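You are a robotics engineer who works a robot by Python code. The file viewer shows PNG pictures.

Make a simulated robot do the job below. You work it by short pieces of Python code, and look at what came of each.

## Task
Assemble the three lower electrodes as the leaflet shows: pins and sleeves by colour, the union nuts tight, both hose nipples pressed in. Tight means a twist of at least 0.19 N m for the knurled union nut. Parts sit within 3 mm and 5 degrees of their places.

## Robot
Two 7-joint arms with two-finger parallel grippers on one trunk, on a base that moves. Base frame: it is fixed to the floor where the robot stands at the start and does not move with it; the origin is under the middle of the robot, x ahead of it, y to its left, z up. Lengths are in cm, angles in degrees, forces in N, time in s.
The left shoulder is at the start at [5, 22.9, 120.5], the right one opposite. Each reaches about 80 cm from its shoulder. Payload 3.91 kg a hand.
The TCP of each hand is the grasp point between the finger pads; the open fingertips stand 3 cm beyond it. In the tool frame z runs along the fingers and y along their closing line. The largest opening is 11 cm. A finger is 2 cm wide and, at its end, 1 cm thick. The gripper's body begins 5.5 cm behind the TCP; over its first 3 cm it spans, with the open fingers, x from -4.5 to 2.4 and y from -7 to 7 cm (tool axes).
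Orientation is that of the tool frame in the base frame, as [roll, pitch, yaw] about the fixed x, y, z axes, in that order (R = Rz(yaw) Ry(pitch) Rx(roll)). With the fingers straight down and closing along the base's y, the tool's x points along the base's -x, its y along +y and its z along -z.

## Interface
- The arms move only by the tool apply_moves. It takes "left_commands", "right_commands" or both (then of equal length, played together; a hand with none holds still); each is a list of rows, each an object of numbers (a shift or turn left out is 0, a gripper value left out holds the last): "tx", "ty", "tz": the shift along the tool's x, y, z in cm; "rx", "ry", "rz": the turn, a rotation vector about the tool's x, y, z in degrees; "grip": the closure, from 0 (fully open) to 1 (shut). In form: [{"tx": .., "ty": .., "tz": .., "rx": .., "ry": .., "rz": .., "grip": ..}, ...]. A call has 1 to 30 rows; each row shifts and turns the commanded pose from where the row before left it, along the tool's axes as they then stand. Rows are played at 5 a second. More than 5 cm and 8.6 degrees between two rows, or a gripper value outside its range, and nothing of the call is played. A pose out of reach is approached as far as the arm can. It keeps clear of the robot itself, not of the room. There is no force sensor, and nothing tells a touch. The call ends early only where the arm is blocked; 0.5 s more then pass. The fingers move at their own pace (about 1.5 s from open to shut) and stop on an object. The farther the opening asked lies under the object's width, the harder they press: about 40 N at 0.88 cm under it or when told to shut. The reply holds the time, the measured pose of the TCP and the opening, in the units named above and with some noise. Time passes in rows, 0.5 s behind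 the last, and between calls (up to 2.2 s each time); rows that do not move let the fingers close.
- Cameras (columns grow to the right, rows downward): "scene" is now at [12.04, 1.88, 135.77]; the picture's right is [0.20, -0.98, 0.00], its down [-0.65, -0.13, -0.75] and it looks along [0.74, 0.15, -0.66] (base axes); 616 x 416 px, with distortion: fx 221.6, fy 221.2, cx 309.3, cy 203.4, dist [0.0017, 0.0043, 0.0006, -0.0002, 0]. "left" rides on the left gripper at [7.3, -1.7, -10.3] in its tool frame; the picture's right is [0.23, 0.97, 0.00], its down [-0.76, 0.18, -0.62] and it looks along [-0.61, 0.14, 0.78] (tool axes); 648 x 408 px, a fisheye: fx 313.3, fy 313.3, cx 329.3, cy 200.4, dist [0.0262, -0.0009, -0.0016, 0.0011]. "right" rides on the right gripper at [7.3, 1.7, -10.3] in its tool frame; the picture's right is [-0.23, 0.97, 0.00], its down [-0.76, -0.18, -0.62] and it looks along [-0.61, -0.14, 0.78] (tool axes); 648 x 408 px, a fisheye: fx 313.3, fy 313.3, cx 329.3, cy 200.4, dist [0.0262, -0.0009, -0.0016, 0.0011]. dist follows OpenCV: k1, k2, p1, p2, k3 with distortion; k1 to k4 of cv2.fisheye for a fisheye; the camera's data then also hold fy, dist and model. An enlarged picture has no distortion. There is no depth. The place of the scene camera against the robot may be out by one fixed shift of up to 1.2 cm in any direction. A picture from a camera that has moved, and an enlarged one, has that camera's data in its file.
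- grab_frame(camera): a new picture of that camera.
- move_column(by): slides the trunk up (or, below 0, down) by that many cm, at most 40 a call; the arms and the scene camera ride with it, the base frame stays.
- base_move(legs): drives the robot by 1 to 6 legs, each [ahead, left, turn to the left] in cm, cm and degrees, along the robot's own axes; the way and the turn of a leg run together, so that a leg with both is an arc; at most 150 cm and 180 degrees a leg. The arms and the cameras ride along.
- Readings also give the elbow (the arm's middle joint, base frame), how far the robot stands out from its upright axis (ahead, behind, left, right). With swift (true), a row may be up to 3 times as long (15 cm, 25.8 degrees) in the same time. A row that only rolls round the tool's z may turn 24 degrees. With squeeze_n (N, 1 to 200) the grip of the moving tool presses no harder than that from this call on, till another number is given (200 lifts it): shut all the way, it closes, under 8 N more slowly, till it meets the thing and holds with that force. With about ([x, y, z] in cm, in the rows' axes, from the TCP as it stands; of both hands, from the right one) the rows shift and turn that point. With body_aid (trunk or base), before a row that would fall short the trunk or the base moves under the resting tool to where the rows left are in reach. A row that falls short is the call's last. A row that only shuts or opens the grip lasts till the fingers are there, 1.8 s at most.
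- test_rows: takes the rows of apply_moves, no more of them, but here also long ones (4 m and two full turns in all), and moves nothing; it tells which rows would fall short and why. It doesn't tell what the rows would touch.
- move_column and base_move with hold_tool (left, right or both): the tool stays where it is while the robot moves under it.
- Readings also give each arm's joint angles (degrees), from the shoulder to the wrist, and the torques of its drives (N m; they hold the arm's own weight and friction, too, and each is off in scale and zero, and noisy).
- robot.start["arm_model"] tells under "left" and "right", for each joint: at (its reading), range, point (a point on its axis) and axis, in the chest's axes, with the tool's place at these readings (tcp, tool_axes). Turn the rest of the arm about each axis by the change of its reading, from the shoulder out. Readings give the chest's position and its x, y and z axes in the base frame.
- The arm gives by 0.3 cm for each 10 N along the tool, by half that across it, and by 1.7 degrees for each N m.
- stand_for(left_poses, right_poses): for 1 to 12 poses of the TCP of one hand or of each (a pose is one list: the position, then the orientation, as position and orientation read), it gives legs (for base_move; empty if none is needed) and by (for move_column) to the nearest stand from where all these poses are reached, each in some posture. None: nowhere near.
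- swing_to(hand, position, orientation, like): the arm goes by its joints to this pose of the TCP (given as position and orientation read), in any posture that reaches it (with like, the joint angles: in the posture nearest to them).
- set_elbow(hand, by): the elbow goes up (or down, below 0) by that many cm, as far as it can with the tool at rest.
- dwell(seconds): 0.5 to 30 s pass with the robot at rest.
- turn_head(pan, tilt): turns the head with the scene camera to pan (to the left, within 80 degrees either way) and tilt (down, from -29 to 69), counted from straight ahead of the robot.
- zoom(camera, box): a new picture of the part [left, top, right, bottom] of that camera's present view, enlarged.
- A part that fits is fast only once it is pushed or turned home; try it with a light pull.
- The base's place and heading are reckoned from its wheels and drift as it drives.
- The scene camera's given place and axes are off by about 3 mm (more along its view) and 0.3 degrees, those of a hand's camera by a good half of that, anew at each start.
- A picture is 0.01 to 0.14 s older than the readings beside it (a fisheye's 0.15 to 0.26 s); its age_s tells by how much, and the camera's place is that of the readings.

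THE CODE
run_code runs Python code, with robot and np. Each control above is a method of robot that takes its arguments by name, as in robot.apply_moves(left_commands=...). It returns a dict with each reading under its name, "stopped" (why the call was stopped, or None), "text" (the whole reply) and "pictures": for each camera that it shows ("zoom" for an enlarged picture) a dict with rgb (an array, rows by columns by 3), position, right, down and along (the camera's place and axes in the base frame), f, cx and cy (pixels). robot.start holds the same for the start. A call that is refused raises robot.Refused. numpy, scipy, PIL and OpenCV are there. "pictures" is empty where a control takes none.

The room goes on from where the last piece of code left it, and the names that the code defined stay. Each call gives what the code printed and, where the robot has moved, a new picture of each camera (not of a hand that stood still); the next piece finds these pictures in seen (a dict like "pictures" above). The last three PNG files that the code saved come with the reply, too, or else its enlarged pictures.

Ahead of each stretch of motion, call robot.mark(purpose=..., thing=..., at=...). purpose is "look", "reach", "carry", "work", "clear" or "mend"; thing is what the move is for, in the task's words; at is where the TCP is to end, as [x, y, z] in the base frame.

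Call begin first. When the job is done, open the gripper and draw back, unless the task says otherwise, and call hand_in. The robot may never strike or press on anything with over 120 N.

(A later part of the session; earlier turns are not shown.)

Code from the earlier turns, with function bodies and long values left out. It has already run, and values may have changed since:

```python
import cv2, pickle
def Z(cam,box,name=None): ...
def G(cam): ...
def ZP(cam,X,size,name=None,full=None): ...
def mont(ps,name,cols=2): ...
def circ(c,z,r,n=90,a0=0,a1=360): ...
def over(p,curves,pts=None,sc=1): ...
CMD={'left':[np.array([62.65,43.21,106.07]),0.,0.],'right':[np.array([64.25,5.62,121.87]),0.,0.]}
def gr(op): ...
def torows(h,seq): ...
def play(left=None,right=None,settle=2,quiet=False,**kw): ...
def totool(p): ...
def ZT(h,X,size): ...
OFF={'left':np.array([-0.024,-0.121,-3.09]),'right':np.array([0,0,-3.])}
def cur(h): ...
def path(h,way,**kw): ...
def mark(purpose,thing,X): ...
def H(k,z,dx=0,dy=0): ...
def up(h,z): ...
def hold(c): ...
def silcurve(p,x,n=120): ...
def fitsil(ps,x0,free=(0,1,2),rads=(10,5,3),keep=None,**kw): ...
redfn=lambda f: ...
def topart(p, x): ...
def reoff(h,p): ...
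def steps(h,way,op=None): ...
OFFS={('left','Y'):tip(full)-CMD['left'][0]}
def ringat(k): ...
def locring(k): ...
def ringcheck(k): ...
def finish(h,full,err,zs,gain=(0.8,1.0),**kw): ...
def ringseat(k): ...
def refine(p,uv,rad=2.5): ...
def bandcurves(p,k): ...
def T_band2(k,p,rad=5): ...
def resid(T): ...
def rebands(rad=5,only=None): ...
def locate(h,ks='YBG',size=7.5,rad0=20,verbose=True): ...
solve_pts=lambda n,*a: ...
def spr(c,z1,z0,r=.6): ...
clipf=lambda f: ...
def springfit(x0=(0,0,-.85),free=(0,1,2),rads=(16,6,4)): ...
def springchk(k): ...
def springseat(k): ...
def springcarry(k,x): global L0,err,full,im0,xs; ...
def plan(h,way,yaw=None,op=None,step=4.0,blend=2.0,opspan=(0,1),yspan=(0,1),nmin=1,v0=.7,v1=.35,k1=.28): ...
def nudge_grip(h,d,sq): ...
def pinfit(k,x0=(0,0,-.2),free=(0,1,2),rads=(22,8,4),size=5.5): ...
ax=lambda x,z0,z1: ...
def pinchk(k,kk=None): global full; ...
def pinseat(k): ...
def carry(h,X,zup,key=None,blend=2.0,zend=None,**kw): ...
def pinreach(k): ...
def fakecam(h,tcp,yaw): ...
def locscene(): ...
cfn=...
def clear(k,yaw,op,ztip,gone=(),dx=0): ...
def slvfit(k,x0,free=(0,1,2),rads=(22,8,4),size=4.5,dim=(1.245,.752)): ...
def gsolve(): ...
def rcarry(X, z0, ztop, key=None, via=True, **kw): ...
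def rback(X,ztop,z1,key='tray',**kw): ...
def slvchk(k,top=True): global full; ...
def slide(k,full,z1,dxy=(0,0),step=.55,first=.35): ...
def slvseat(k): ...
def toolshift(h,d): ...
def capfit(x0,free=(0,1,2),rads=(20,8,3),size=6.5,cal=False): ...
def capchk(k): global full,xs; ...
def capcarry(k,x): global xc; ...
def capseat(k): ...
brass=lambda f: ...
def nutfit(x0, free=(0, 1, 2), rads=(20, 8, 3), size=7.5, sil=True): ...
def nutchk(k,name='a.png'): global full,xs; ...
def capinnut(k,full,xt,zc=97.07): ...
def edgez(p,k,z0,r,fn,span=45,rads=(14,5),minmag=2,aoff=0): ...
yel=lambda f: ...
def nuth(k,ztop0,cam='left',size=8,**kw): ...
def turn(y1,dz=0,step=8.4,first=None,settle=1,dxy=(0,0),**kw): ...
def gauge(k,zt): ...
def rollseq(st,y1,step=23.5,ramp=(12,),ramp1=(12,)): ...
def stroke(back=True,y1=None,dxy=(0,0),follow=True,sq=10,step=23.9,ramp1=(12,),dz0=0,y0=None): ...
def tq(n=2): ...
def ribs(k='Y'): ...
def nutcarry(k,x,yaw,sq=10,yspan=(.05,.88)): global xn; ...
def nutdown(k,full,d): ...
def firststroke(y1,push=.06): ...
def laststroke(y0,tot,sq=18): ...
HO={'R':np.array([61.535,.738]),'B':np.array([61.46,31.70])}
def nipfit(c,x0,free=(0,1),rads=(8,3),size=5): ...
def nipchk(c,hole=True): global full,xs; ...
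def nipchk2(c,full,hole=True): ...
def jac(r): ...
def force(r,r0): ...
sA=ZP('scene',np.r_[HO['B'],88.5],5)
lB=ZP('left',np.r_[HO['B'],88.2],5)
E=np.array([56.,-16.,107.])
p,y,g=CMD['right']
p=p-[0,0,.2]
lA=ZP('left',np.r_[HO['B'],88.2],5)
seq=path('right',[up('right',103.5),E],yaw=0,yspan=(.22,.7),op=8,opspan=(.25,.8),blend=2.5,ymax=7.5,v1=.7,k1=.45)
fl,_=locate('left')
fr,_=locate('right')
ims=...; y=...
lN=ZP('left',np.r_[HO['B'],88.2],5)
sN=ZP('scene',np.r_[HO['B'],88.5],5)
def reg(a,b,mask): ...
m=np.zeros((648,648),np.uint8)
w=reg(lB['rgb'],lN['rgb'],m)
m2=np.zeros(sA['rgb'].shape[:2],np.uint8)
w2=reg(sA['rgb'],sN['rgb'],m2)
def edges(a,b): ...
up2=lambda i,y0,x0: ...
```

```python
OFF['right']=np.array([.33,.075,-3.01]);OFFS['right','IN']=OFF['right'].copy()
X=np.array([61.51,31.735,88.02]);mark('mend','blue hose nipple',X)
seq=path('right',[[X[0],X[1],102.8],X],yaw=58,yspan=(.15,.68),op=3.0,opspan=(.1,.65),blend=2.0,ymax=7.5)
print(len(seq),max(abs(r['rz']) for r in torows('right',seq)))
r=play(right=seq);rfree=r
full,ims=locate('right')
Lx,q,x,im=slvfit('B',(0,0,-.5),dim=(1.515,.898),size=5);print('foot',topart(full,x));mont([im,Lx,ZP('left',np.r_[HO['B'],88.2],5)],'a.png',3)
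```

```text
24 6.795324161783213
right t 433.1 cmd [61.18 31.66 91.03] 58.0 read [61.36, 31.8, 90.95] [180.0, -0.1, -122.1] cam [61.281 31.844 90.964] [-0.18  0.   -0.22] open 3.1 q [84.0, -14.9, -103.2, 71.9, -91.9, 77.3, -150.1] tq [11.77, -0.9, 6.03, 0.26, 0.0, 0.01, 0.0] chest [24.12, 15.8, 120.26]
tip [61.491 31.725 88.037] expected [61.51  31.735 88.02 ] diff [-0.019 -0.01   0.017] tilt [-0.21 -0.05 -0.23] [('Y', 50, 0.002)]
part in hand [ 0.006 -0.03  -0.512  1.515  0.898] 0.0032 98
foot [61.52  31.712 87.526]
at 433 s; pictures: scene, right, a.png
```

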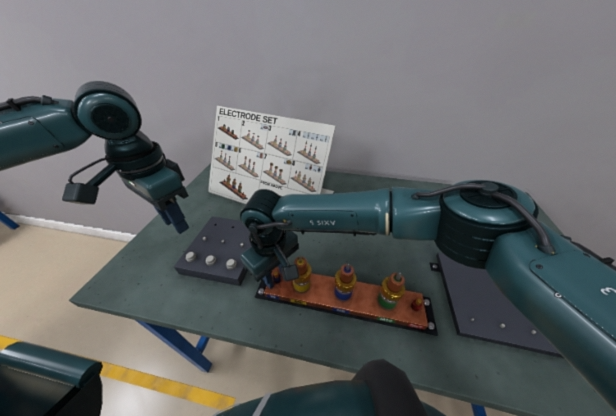

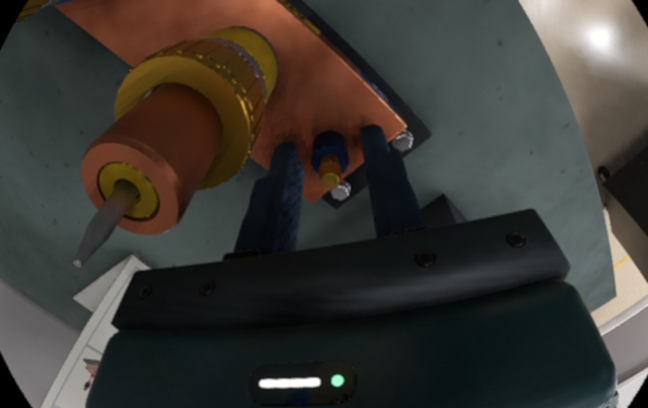

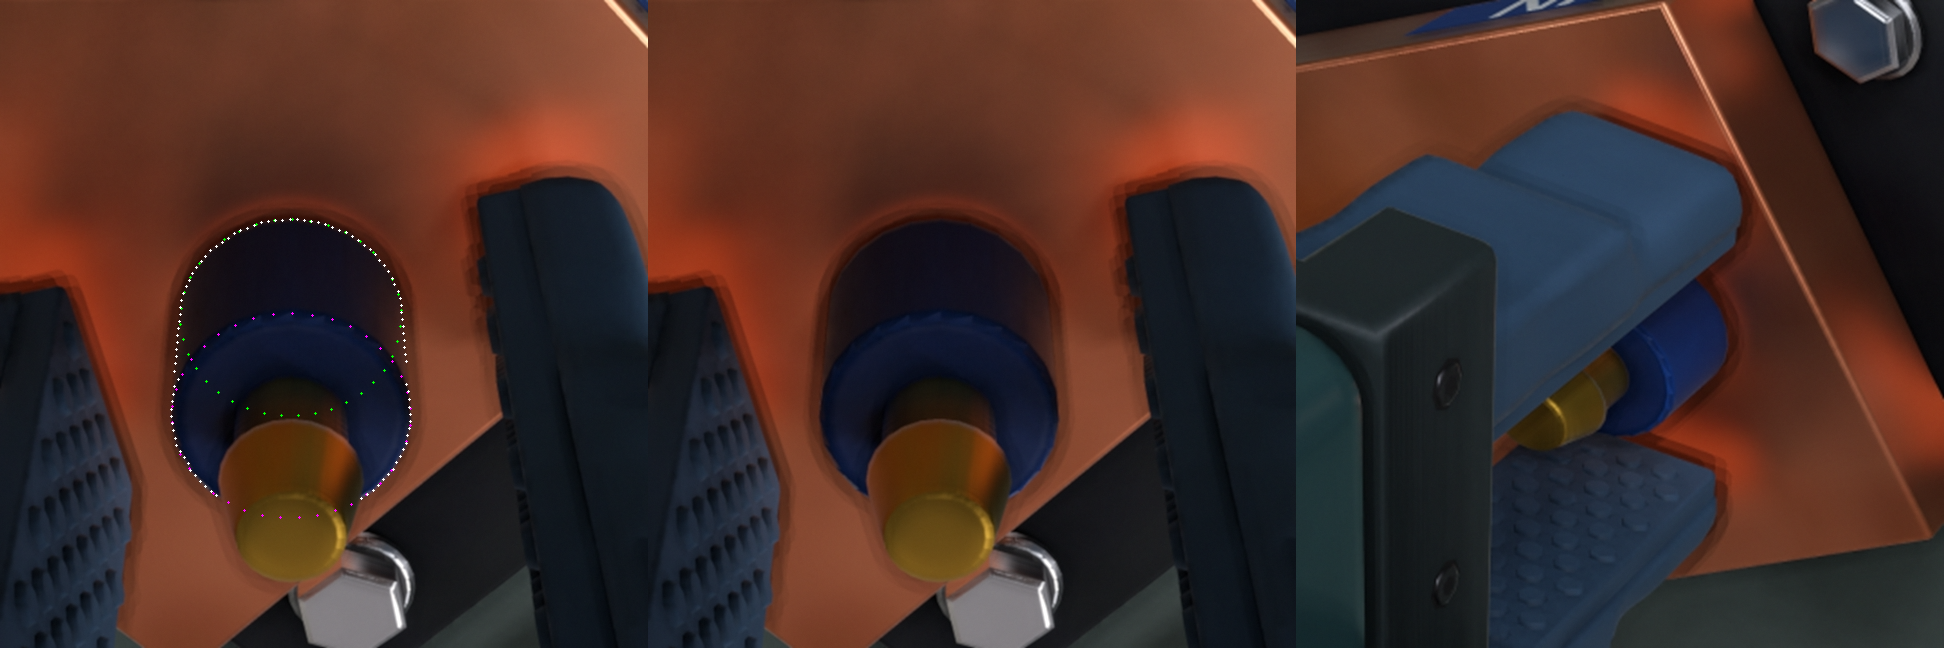

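```python
r=nudge_grip('right',toolshift('right',[0,-.025,0])*0,40);force(r,rfree)
Lx,q,xp,im=nipfit('B',(x[0],-.01,x[2]),free=(0,1))
reoff('right',full);c=cur('right')
r=play(right=steps('right',[np.r_[c[:2]+[.015,-.01],z-xp[2]] for z in (87.75,88.1,88.5,88.75,88.85)]));rfree=r
full,ims=locate('right');yb,yf,yh=nipchk2('B',full);print('foot',topart(full,xp))
```

```text
opening 1.65
force by the hand [-0.1  0.  -0.4] resid [ 0.03 -0.07 -0.02 -0.04  0.    0.    0.01]
part in hand [ 0.005 -0.008 -0.512  1.515  0.898] 0.0028 56
right t 435.6 cmd [61.195 31.65  92.354] 58.0 read [61.29, 31.76, 92.3] [180.0, -0.2, -122.1] cam [61.25  31.752 92.322] [-0.21  0.1  -0.08] open 1.65 q [85.4, -14.5, -102.1, 73.1, -91.0, 78.4, -149.7] tq [11.69, -0.75, 6.02, 0.03, -0.04, -0.02, -0.02] chest [24.12, 15.8, 120.26]
tip [61.38  31.692 89.356] expected [61.506 31.715 89.362] diff [-0.126 -0.023 -0.005] tilt [-0.22  0.06 -0.09] [('Y', 50, 0.002)]
barb [-0.007 -0.017  2.488  0.343] 0.007 31
body foot [ 0.003 -0.01  -0.512  0.89 ] 0.0036 72
hole [ 0.093 -0.043 -1.906  0.575] 0.0068 60 expected [ 0.057 -0.061 -1.906] nipple-hole (base) [-0.076 -0.056  0.   ]
foot [61.389 31.689 88.845]
at 436 s; pictures: scene, right, b.png
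```

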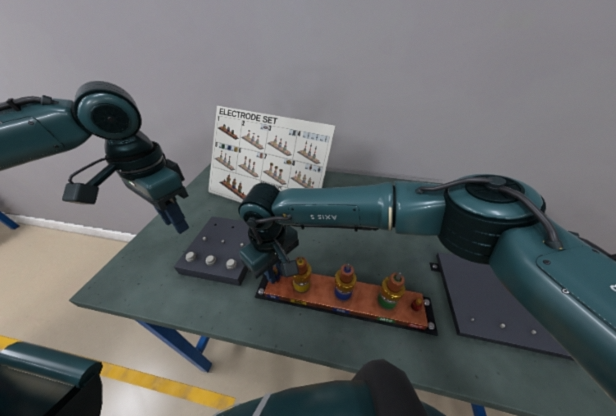

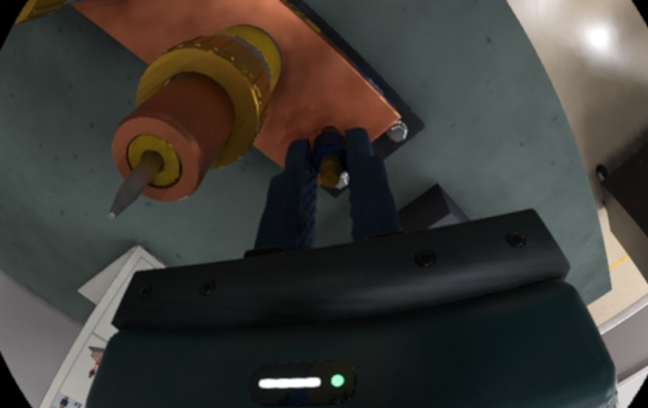

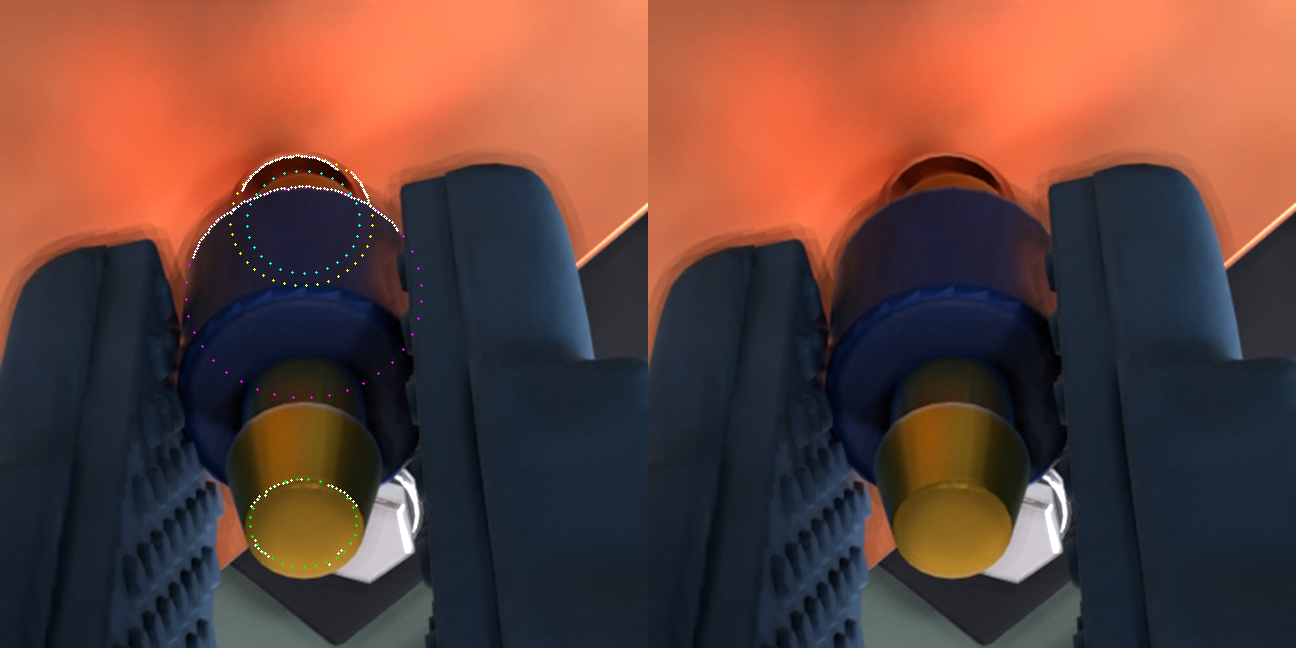

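```python
p,y,g=CMD['right'];xy=p[:2]+[.04,.02];mark('work','blue hose nipple',np.r_[cur('right')[:2],87.9])
r=play(right=[(np.r_[xy,z],y,g) for z in (92.25,92.1,91.9,91.7,91.45,91.2,90.95,90.7,90.4,90.1,89.87,89.75)]);f=force(r,rfree)
full,ims=locate('right');zp=topart(full,xp)[2];print('foot pressed',topart(full,xp))
yb,yf,_=nipchk2('B',full,hole=False)
sP=ZP('scene',np.r_[HO['B'],88.5],5);lP=ZP('left',np.r_[HO['B'],88.2],5);mont([sP,lP],'a.png',2)
```

```text
right t 438.5 cmd [61.235 31.67  89.75 ] 58.0 read [61.58, 31.8, 90.92] [-179.9, -0.1, -122.2] cam [61.222 31.872 90.924] [-0.13 -0.06 -0.23] open 1.65 q [83.8, -15.2, -103.3, 71.3, -92.0, 77.2, -150.4] tq [4.33, -0.9, -0.38, 0.3, -0.07, -0.98, -0.04] chest [23.91, 15.71, 120.23]
force by the hand [  0.4   4.2 -24.8] resid [ 0.57  0.16 -0.35  0.36  0.01 -0.04 -0.02]
tip [61.486 31.741 87.95 ] expected [61.546 31.735 86.757] diff [-0.06   0.006  1.193] tilt [-0.16 -0.12 -0.24] [('Y', 50, 0.003)]
foot pressed [61.497 31.739 87.439]
barb [-0.008 -0.024  2.488  0.343] 0.0076 34
body foot [-0.03  -0.006 -0.512  0.89 ] 0.0028 66
at 439 s; pictures: scene, right, b.png, a.png
```

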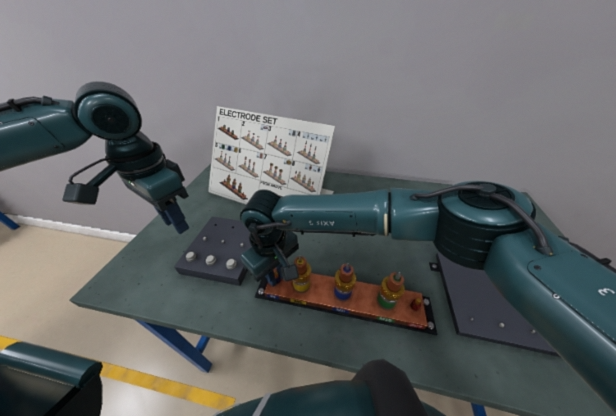

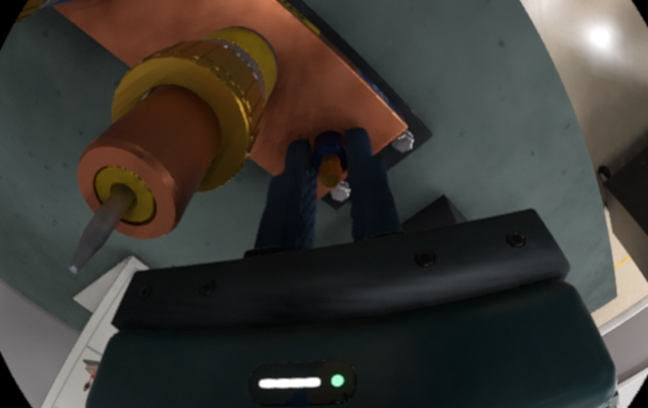

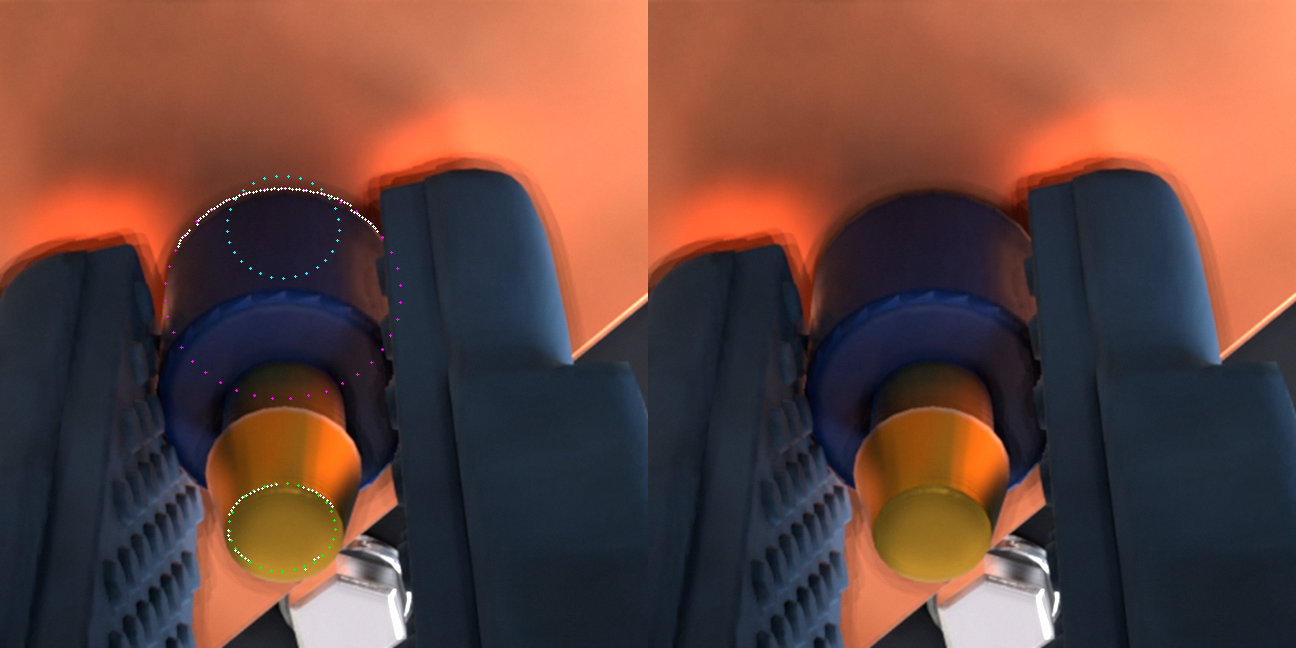

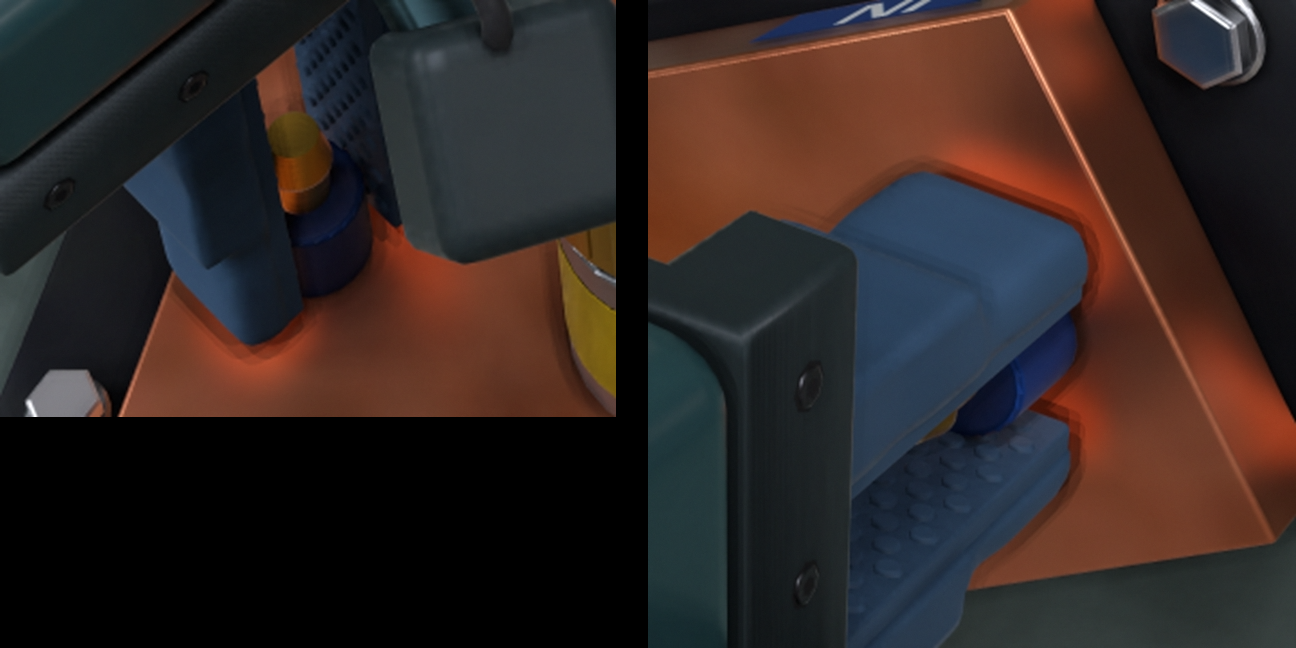

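```python
p,y,g=CMD['right'];xy=p[:2]-[.02,.01]
r=play(right=[(np.r_[xy,z],y,g) for z in (90.1,90.5,90.78,90.94,91.02)]);f=force(r,rfree)
full,ims=locate('right');print('foot pulled',topart(full,xp),'rise',topart(full,xp)[2]-zp)
yb,yf,_=nipchk2('B',full,hole=False)
sQ=ZP('scene',np.r_[HO['B'],88.5],5);mont([sP,sQ],'a.png',2)
```

```text
right t 440.0 cmd [61.215 31.66  91.02 ] 58.0 read [61.59, 31.8, 90.92] [180.0, -0.1, -122.2] cam [61.223 31.875 90.925] [-0.11  0.05 -0.23] open 1.65 q [83.9, -15.0, -103.3, 71.9, -92.0, 77.2, -150.1] tq [12.26, -0.98, 6.87, -0.04, -0.04, 0.06, -0.05] chest [23.98, 15.76, 120.33]
force by the hand [-0.1 -0.3  2.6] resid [-0.25 -0.17  0.15 -0.11 -0.02  0.02 -0.03]
tip [61.488 31.741 87.951] expected [61.526 31.725 88.027] diff [-0.038  0.016 -0.076] tilt [-0.15 -0.02 -0.24] [('Y', 50, 0.003)]
foot pulled [61.498 31.739 87.44 ] rise 0.0009073406754112057
barb [-0.007 -0.016  2.488  0.343] 0.006 33
body foot [-0.032 -0.007 -0.512  0.89 ] 0.0027 66
at 440 s; pictures: scene, b.png, a.png
```

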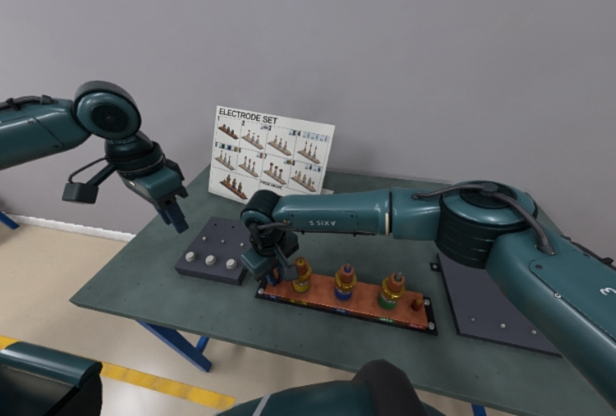

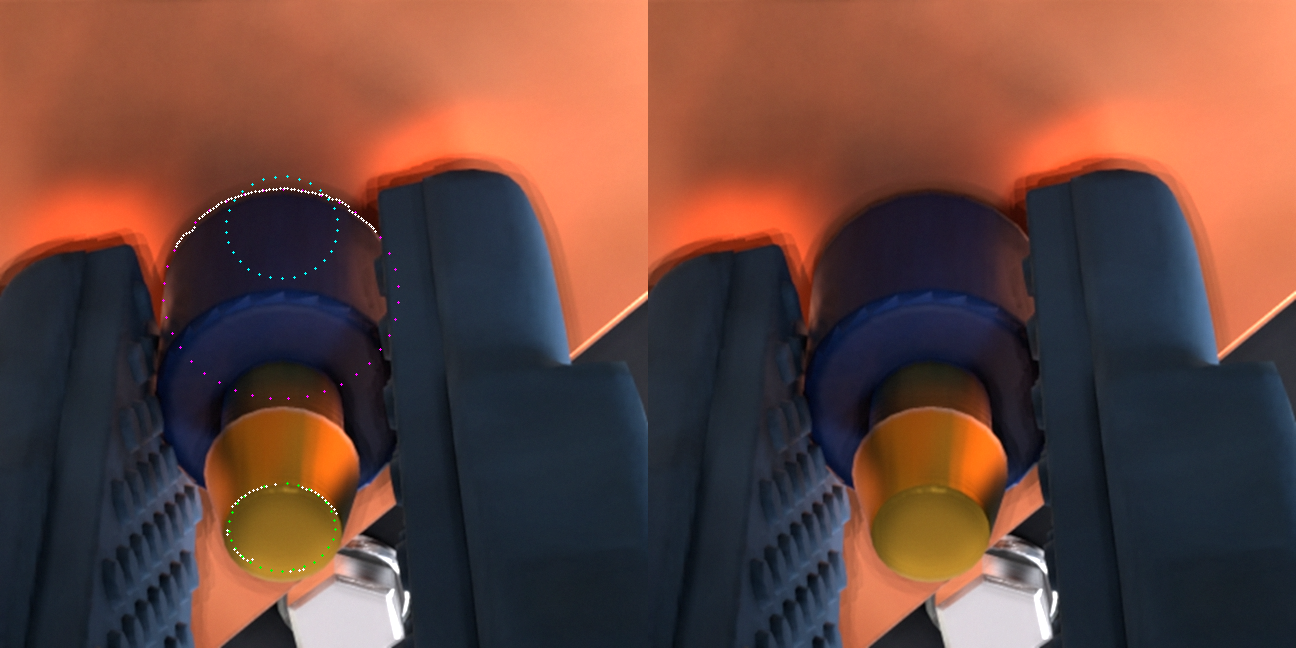

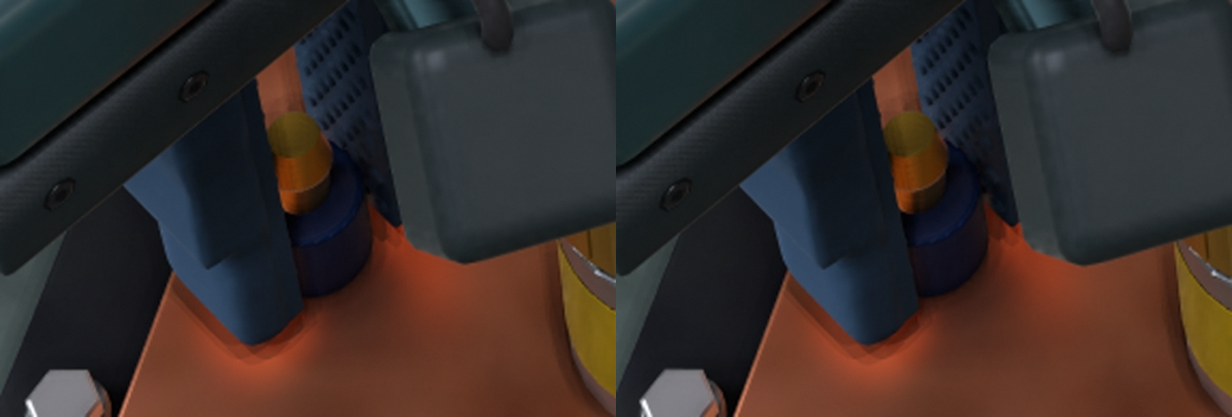

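```python
mark('clear','blue hose nipple',E)
p,y,g=CMD['right'];p=np.r_[p[:2],90.85]
r=play(right=[(p,y,g),(p,y,gr(3.0))],settle=1,quiet=True);force(r,rfree)
full,ims=locate('right')
Lx,q,x,im=slvfit('B',(0,0,-.45),dim=(1.515,.898),size=5);print('foot',topart(full,x))
sR=ZP('scene',np.r_[HO['B'],88.5],5);w2=reg(sP['rgb'],sR['rgb'],m2)
mont([up2(edges(sP['rgb'],w2),60,160),up2(w2,60,160),im],'a.png',3)
```

```text
force by the hand [-0.3  0.1 -0.1] resid [ 0.21 -0.5  -0.17  0.11 -0.04  0.02  0.03]
tip [61.501 31.748 87.978] expected [61.526 31.725 87.857] diff [-0.025  0.023  0.121] tilt [-0.13 -0.02 -0.25] [('Y', 50, 0.003)]
part in hand [-0.022  0.    -0.518  1.515  0.898] 0.0044 99
foot [61.489 31.729 87.46 ]
0.997 [-1.191 -0.21 ]
at 441 s; pictures: scene, right, a.png
```

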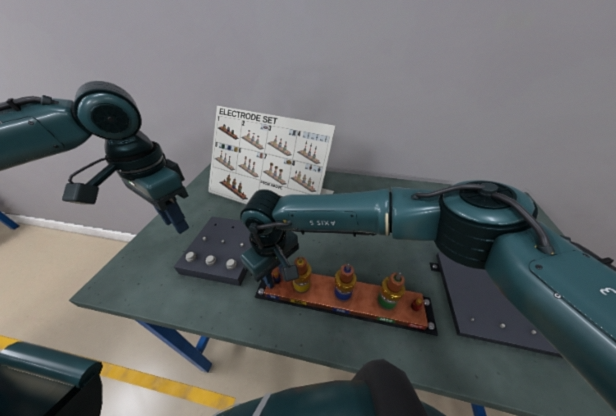

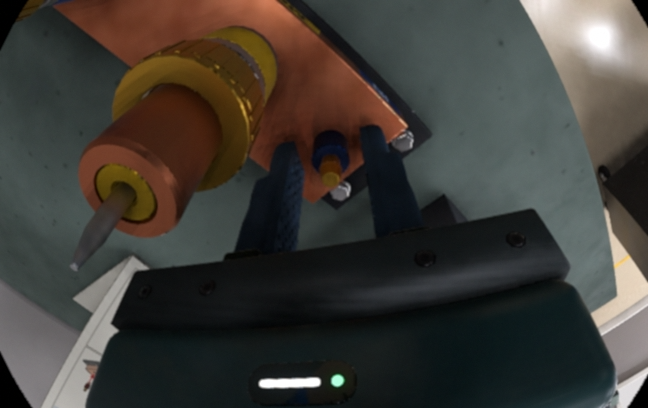

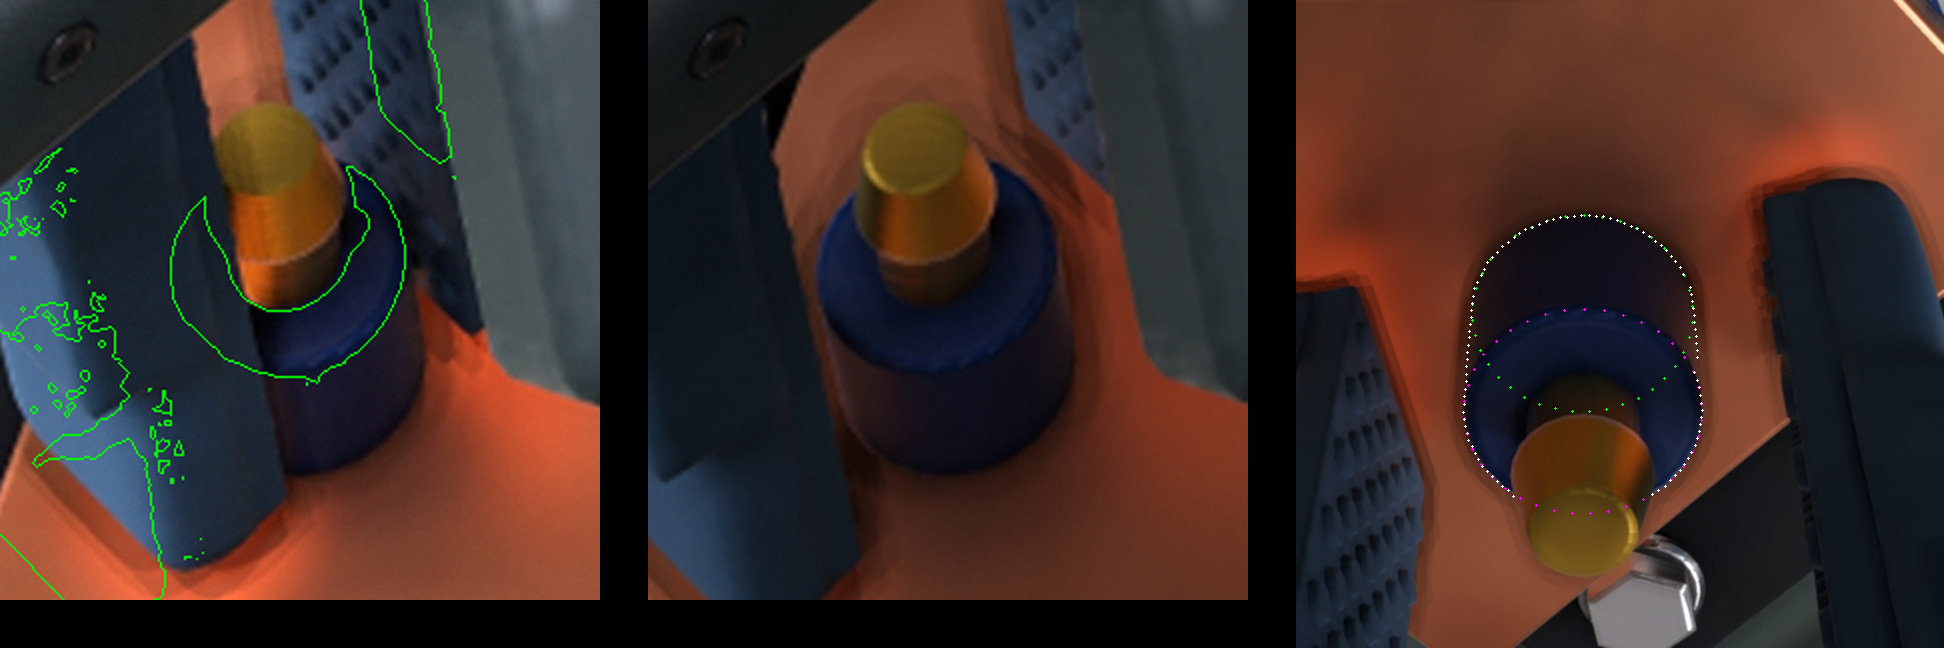

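```python
seq=path('right',[up('right',103.5),E],yaw=0,yspan=(.22,.7),op=8,opspan=(.25,.8),blend=2.5,ymax=7.5,v1=.7,k1=.45)
r=play(right=seq)
for k in 'YBG': nuth(k,94.14,'scene');nuth(k,94.14,'left')
locscene()
fl,_=locate('left');fr,_=locate('right')
ims=[]
for c,cam,ff in (('B','left',fl),('R','right',fr)):
    ps=[ZP('scene',np.r_[HO[c],88.7],5),ZP(cam,np.r_[HO[c],88.7],5,full=ff)]
    y,e,ob=fitsil(ps,[*HO[c],87.45,1.515,.898],free=(0,1,2),rads=(12,6,3),minmag=2)
    print(c,'foot',y[:3],'off hole',y[:2]-HO[c],round(e,4));ims+=ps
sR=ZP('scene',np.r_[HO['B'],88.5],5);w2=reg(sP['rgb'],sR['rgb'],m2)
mont([up2(sP['rgb'],60,160),up2(w2,60,160)],'b.png',2)
mont(ims+[Z('scene',[245,235,445,370]),Z('scene',[60,90,610,415])],'a.png',3)
```

```text
right t 445.4 cmd [ 55.689 -16.065 109.993] 0.0 read [55.67, -16.0, 110.12] [179.9, -0.1, 179.7] cam [ 55.524 -15.839 110.201] [ 0.17  0.11 -0.24] open 7.99 q [106.4, 80.6, -88.3, 129.9, -76.1, 101.8, -129.0] tq [6.17, -2.6, 4.95, -0.86, -0.04, 0.04, 0.04] chest [24.03, 15.75, 120.52]
scene nut bottom 92.095 (band off 0.046 ) 60 60
left nut bottom 92.146 (band off 0.198 ) 60 60
scene nut bottom 92.122 (band off -0.026 ) 60 60
left nut bottom 92.144 (band off 0.164 ) 60 57
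scene nut bottom 92.13 (band off -0.044 ) 60 60
left nut bottom 92.12 (band off 0.16 ) 43 44
tip [ 60.111  50.016 103.996] expected [ 60.  50. 104.] diff [ 0.111  0.016 -0.004] tilt [-0.06  0.14  0.13] [('Y', 50, 0.003), ('B', 31, 0.005), ('G', 26, 0.004)]
tip [ 55.553 -15.925 107.116] expected [ 56. -16. 107.] diff [-0.447  0.075  0.116] tilt [ 0.13  0.13 -0.31] [('B', 50, 0.004), ('G', 50, 0.004)]
B foot [61.454 31.686 87.531] off hole [-0.006 -0.014] 0.0075
R foot [61.53   0.731 87.516] off hole [ 0.01  -0.009] 0.0072
0.993 [1.237 0.523]
at 445 s; pictures: scene, right, b.png, a.png
```

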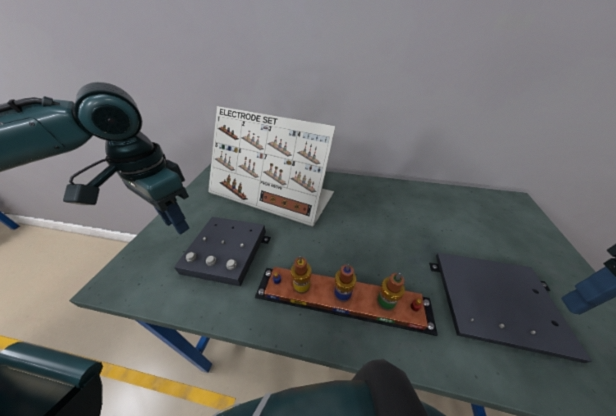

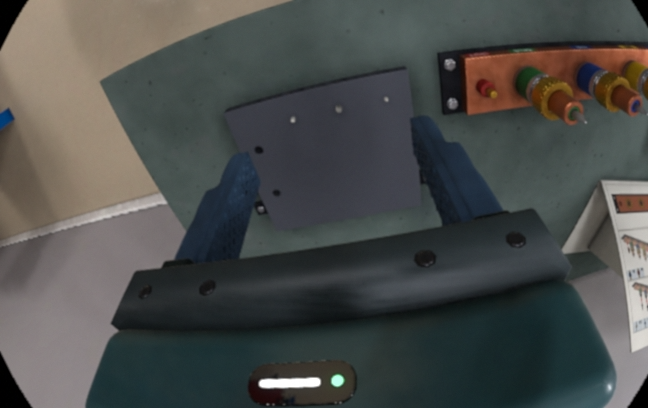

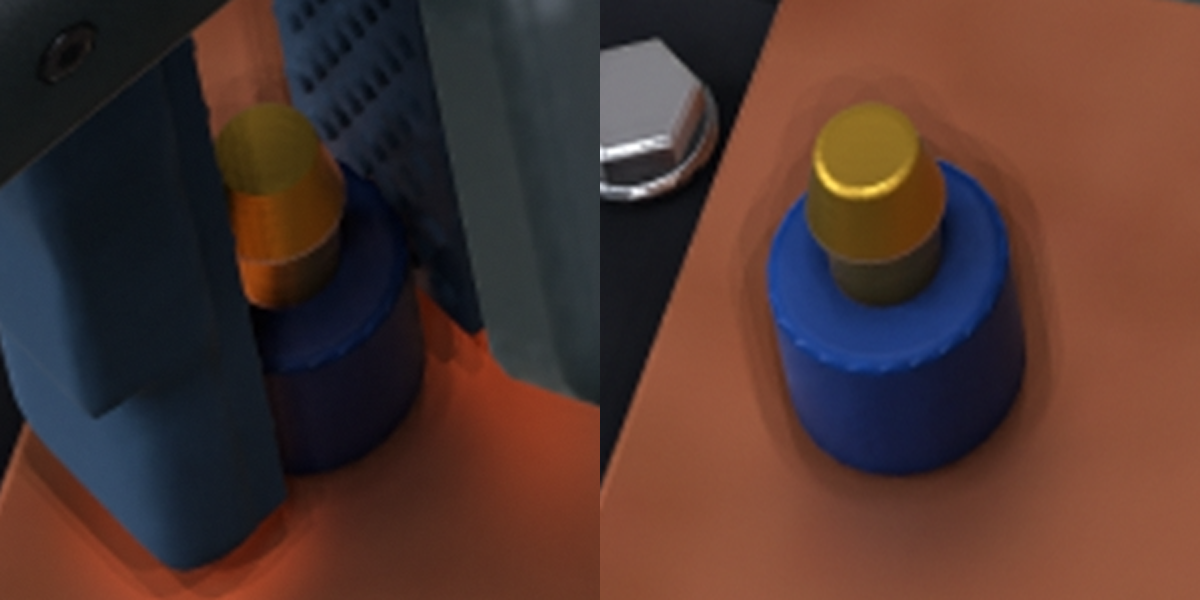

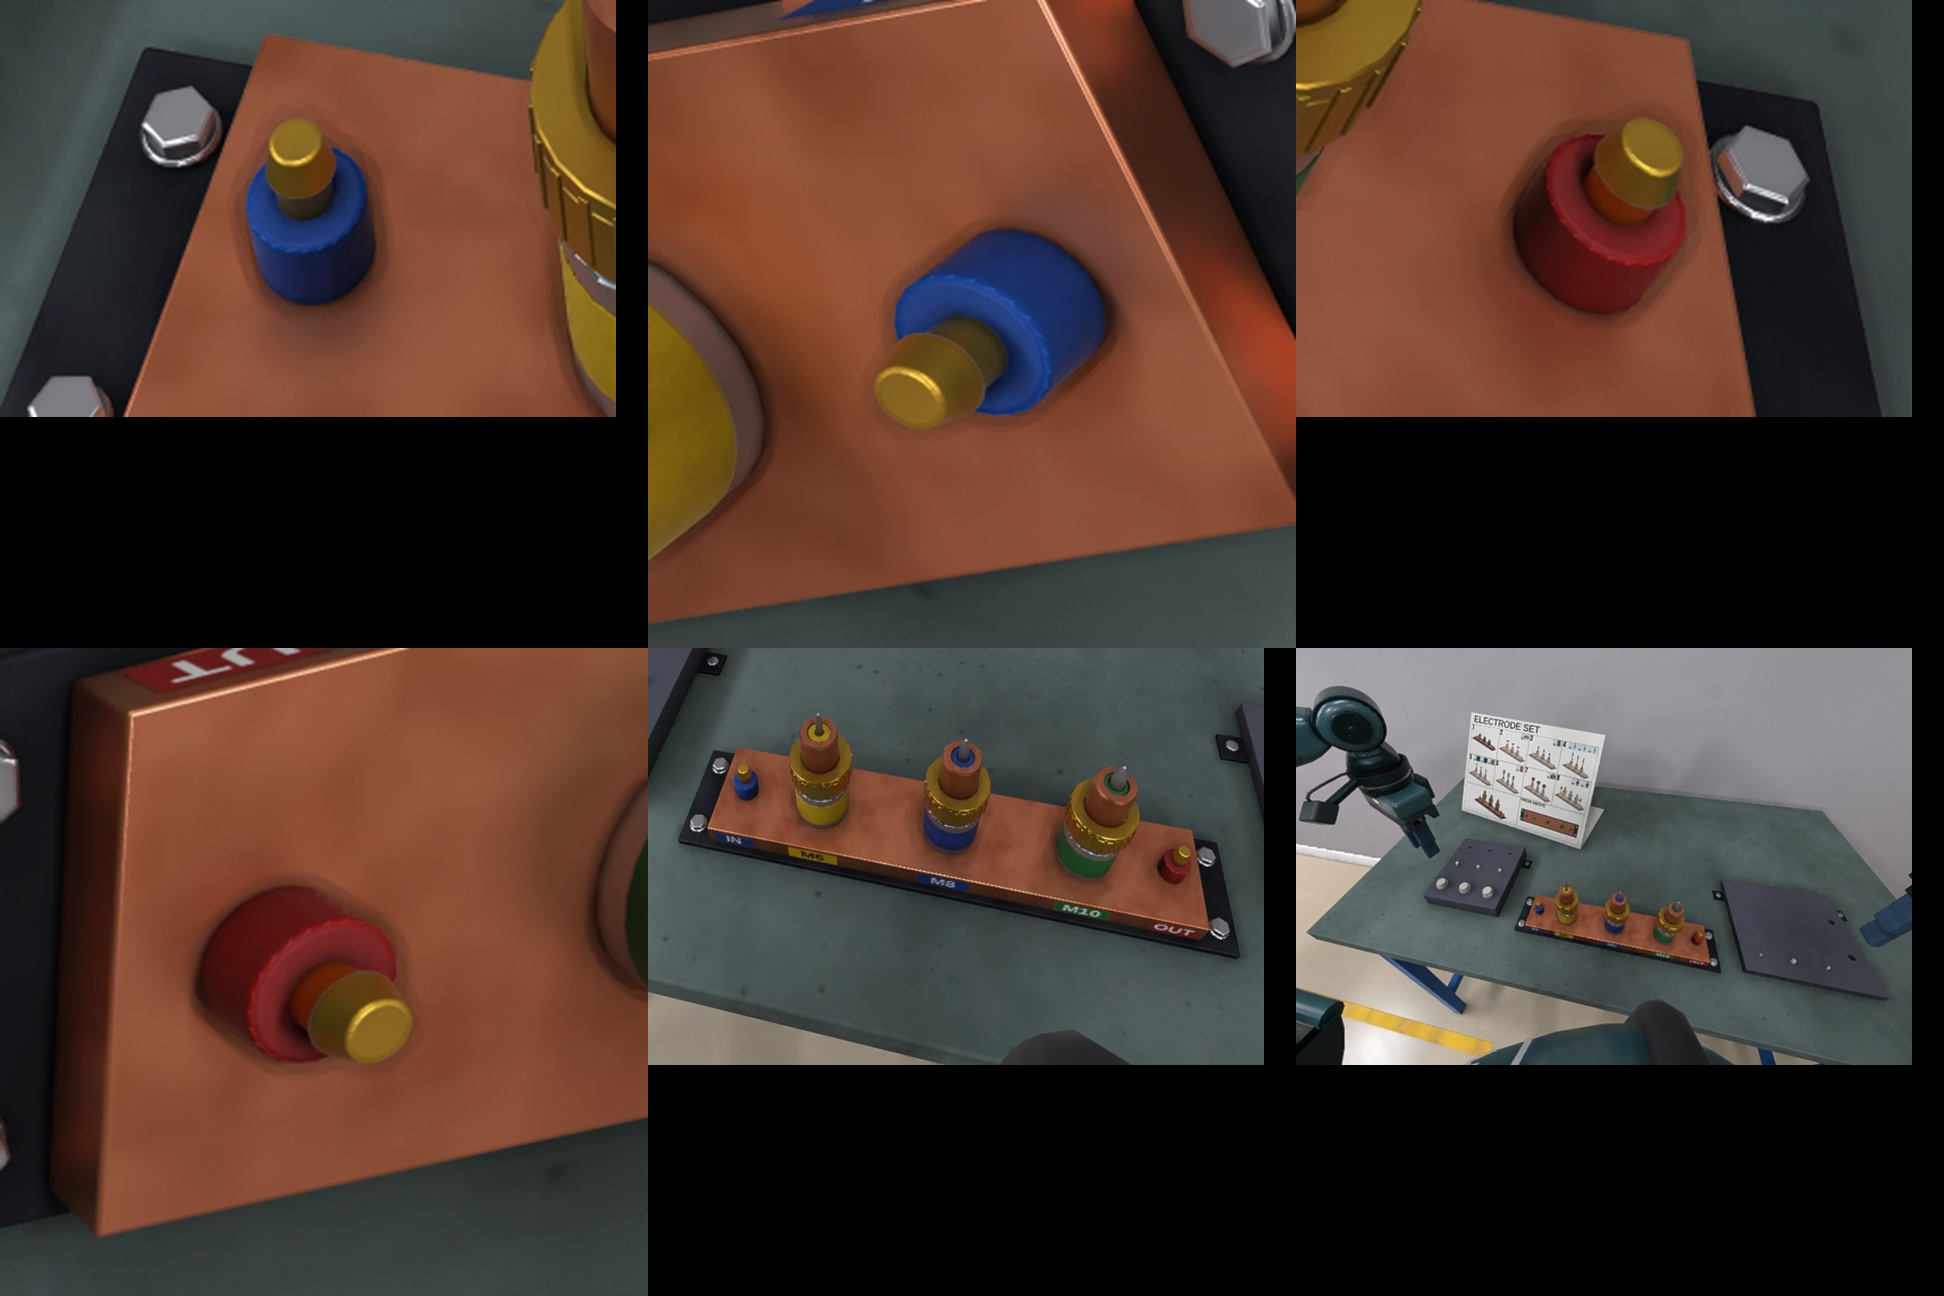

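Request:
hand_in()

```text
Handed in.
```

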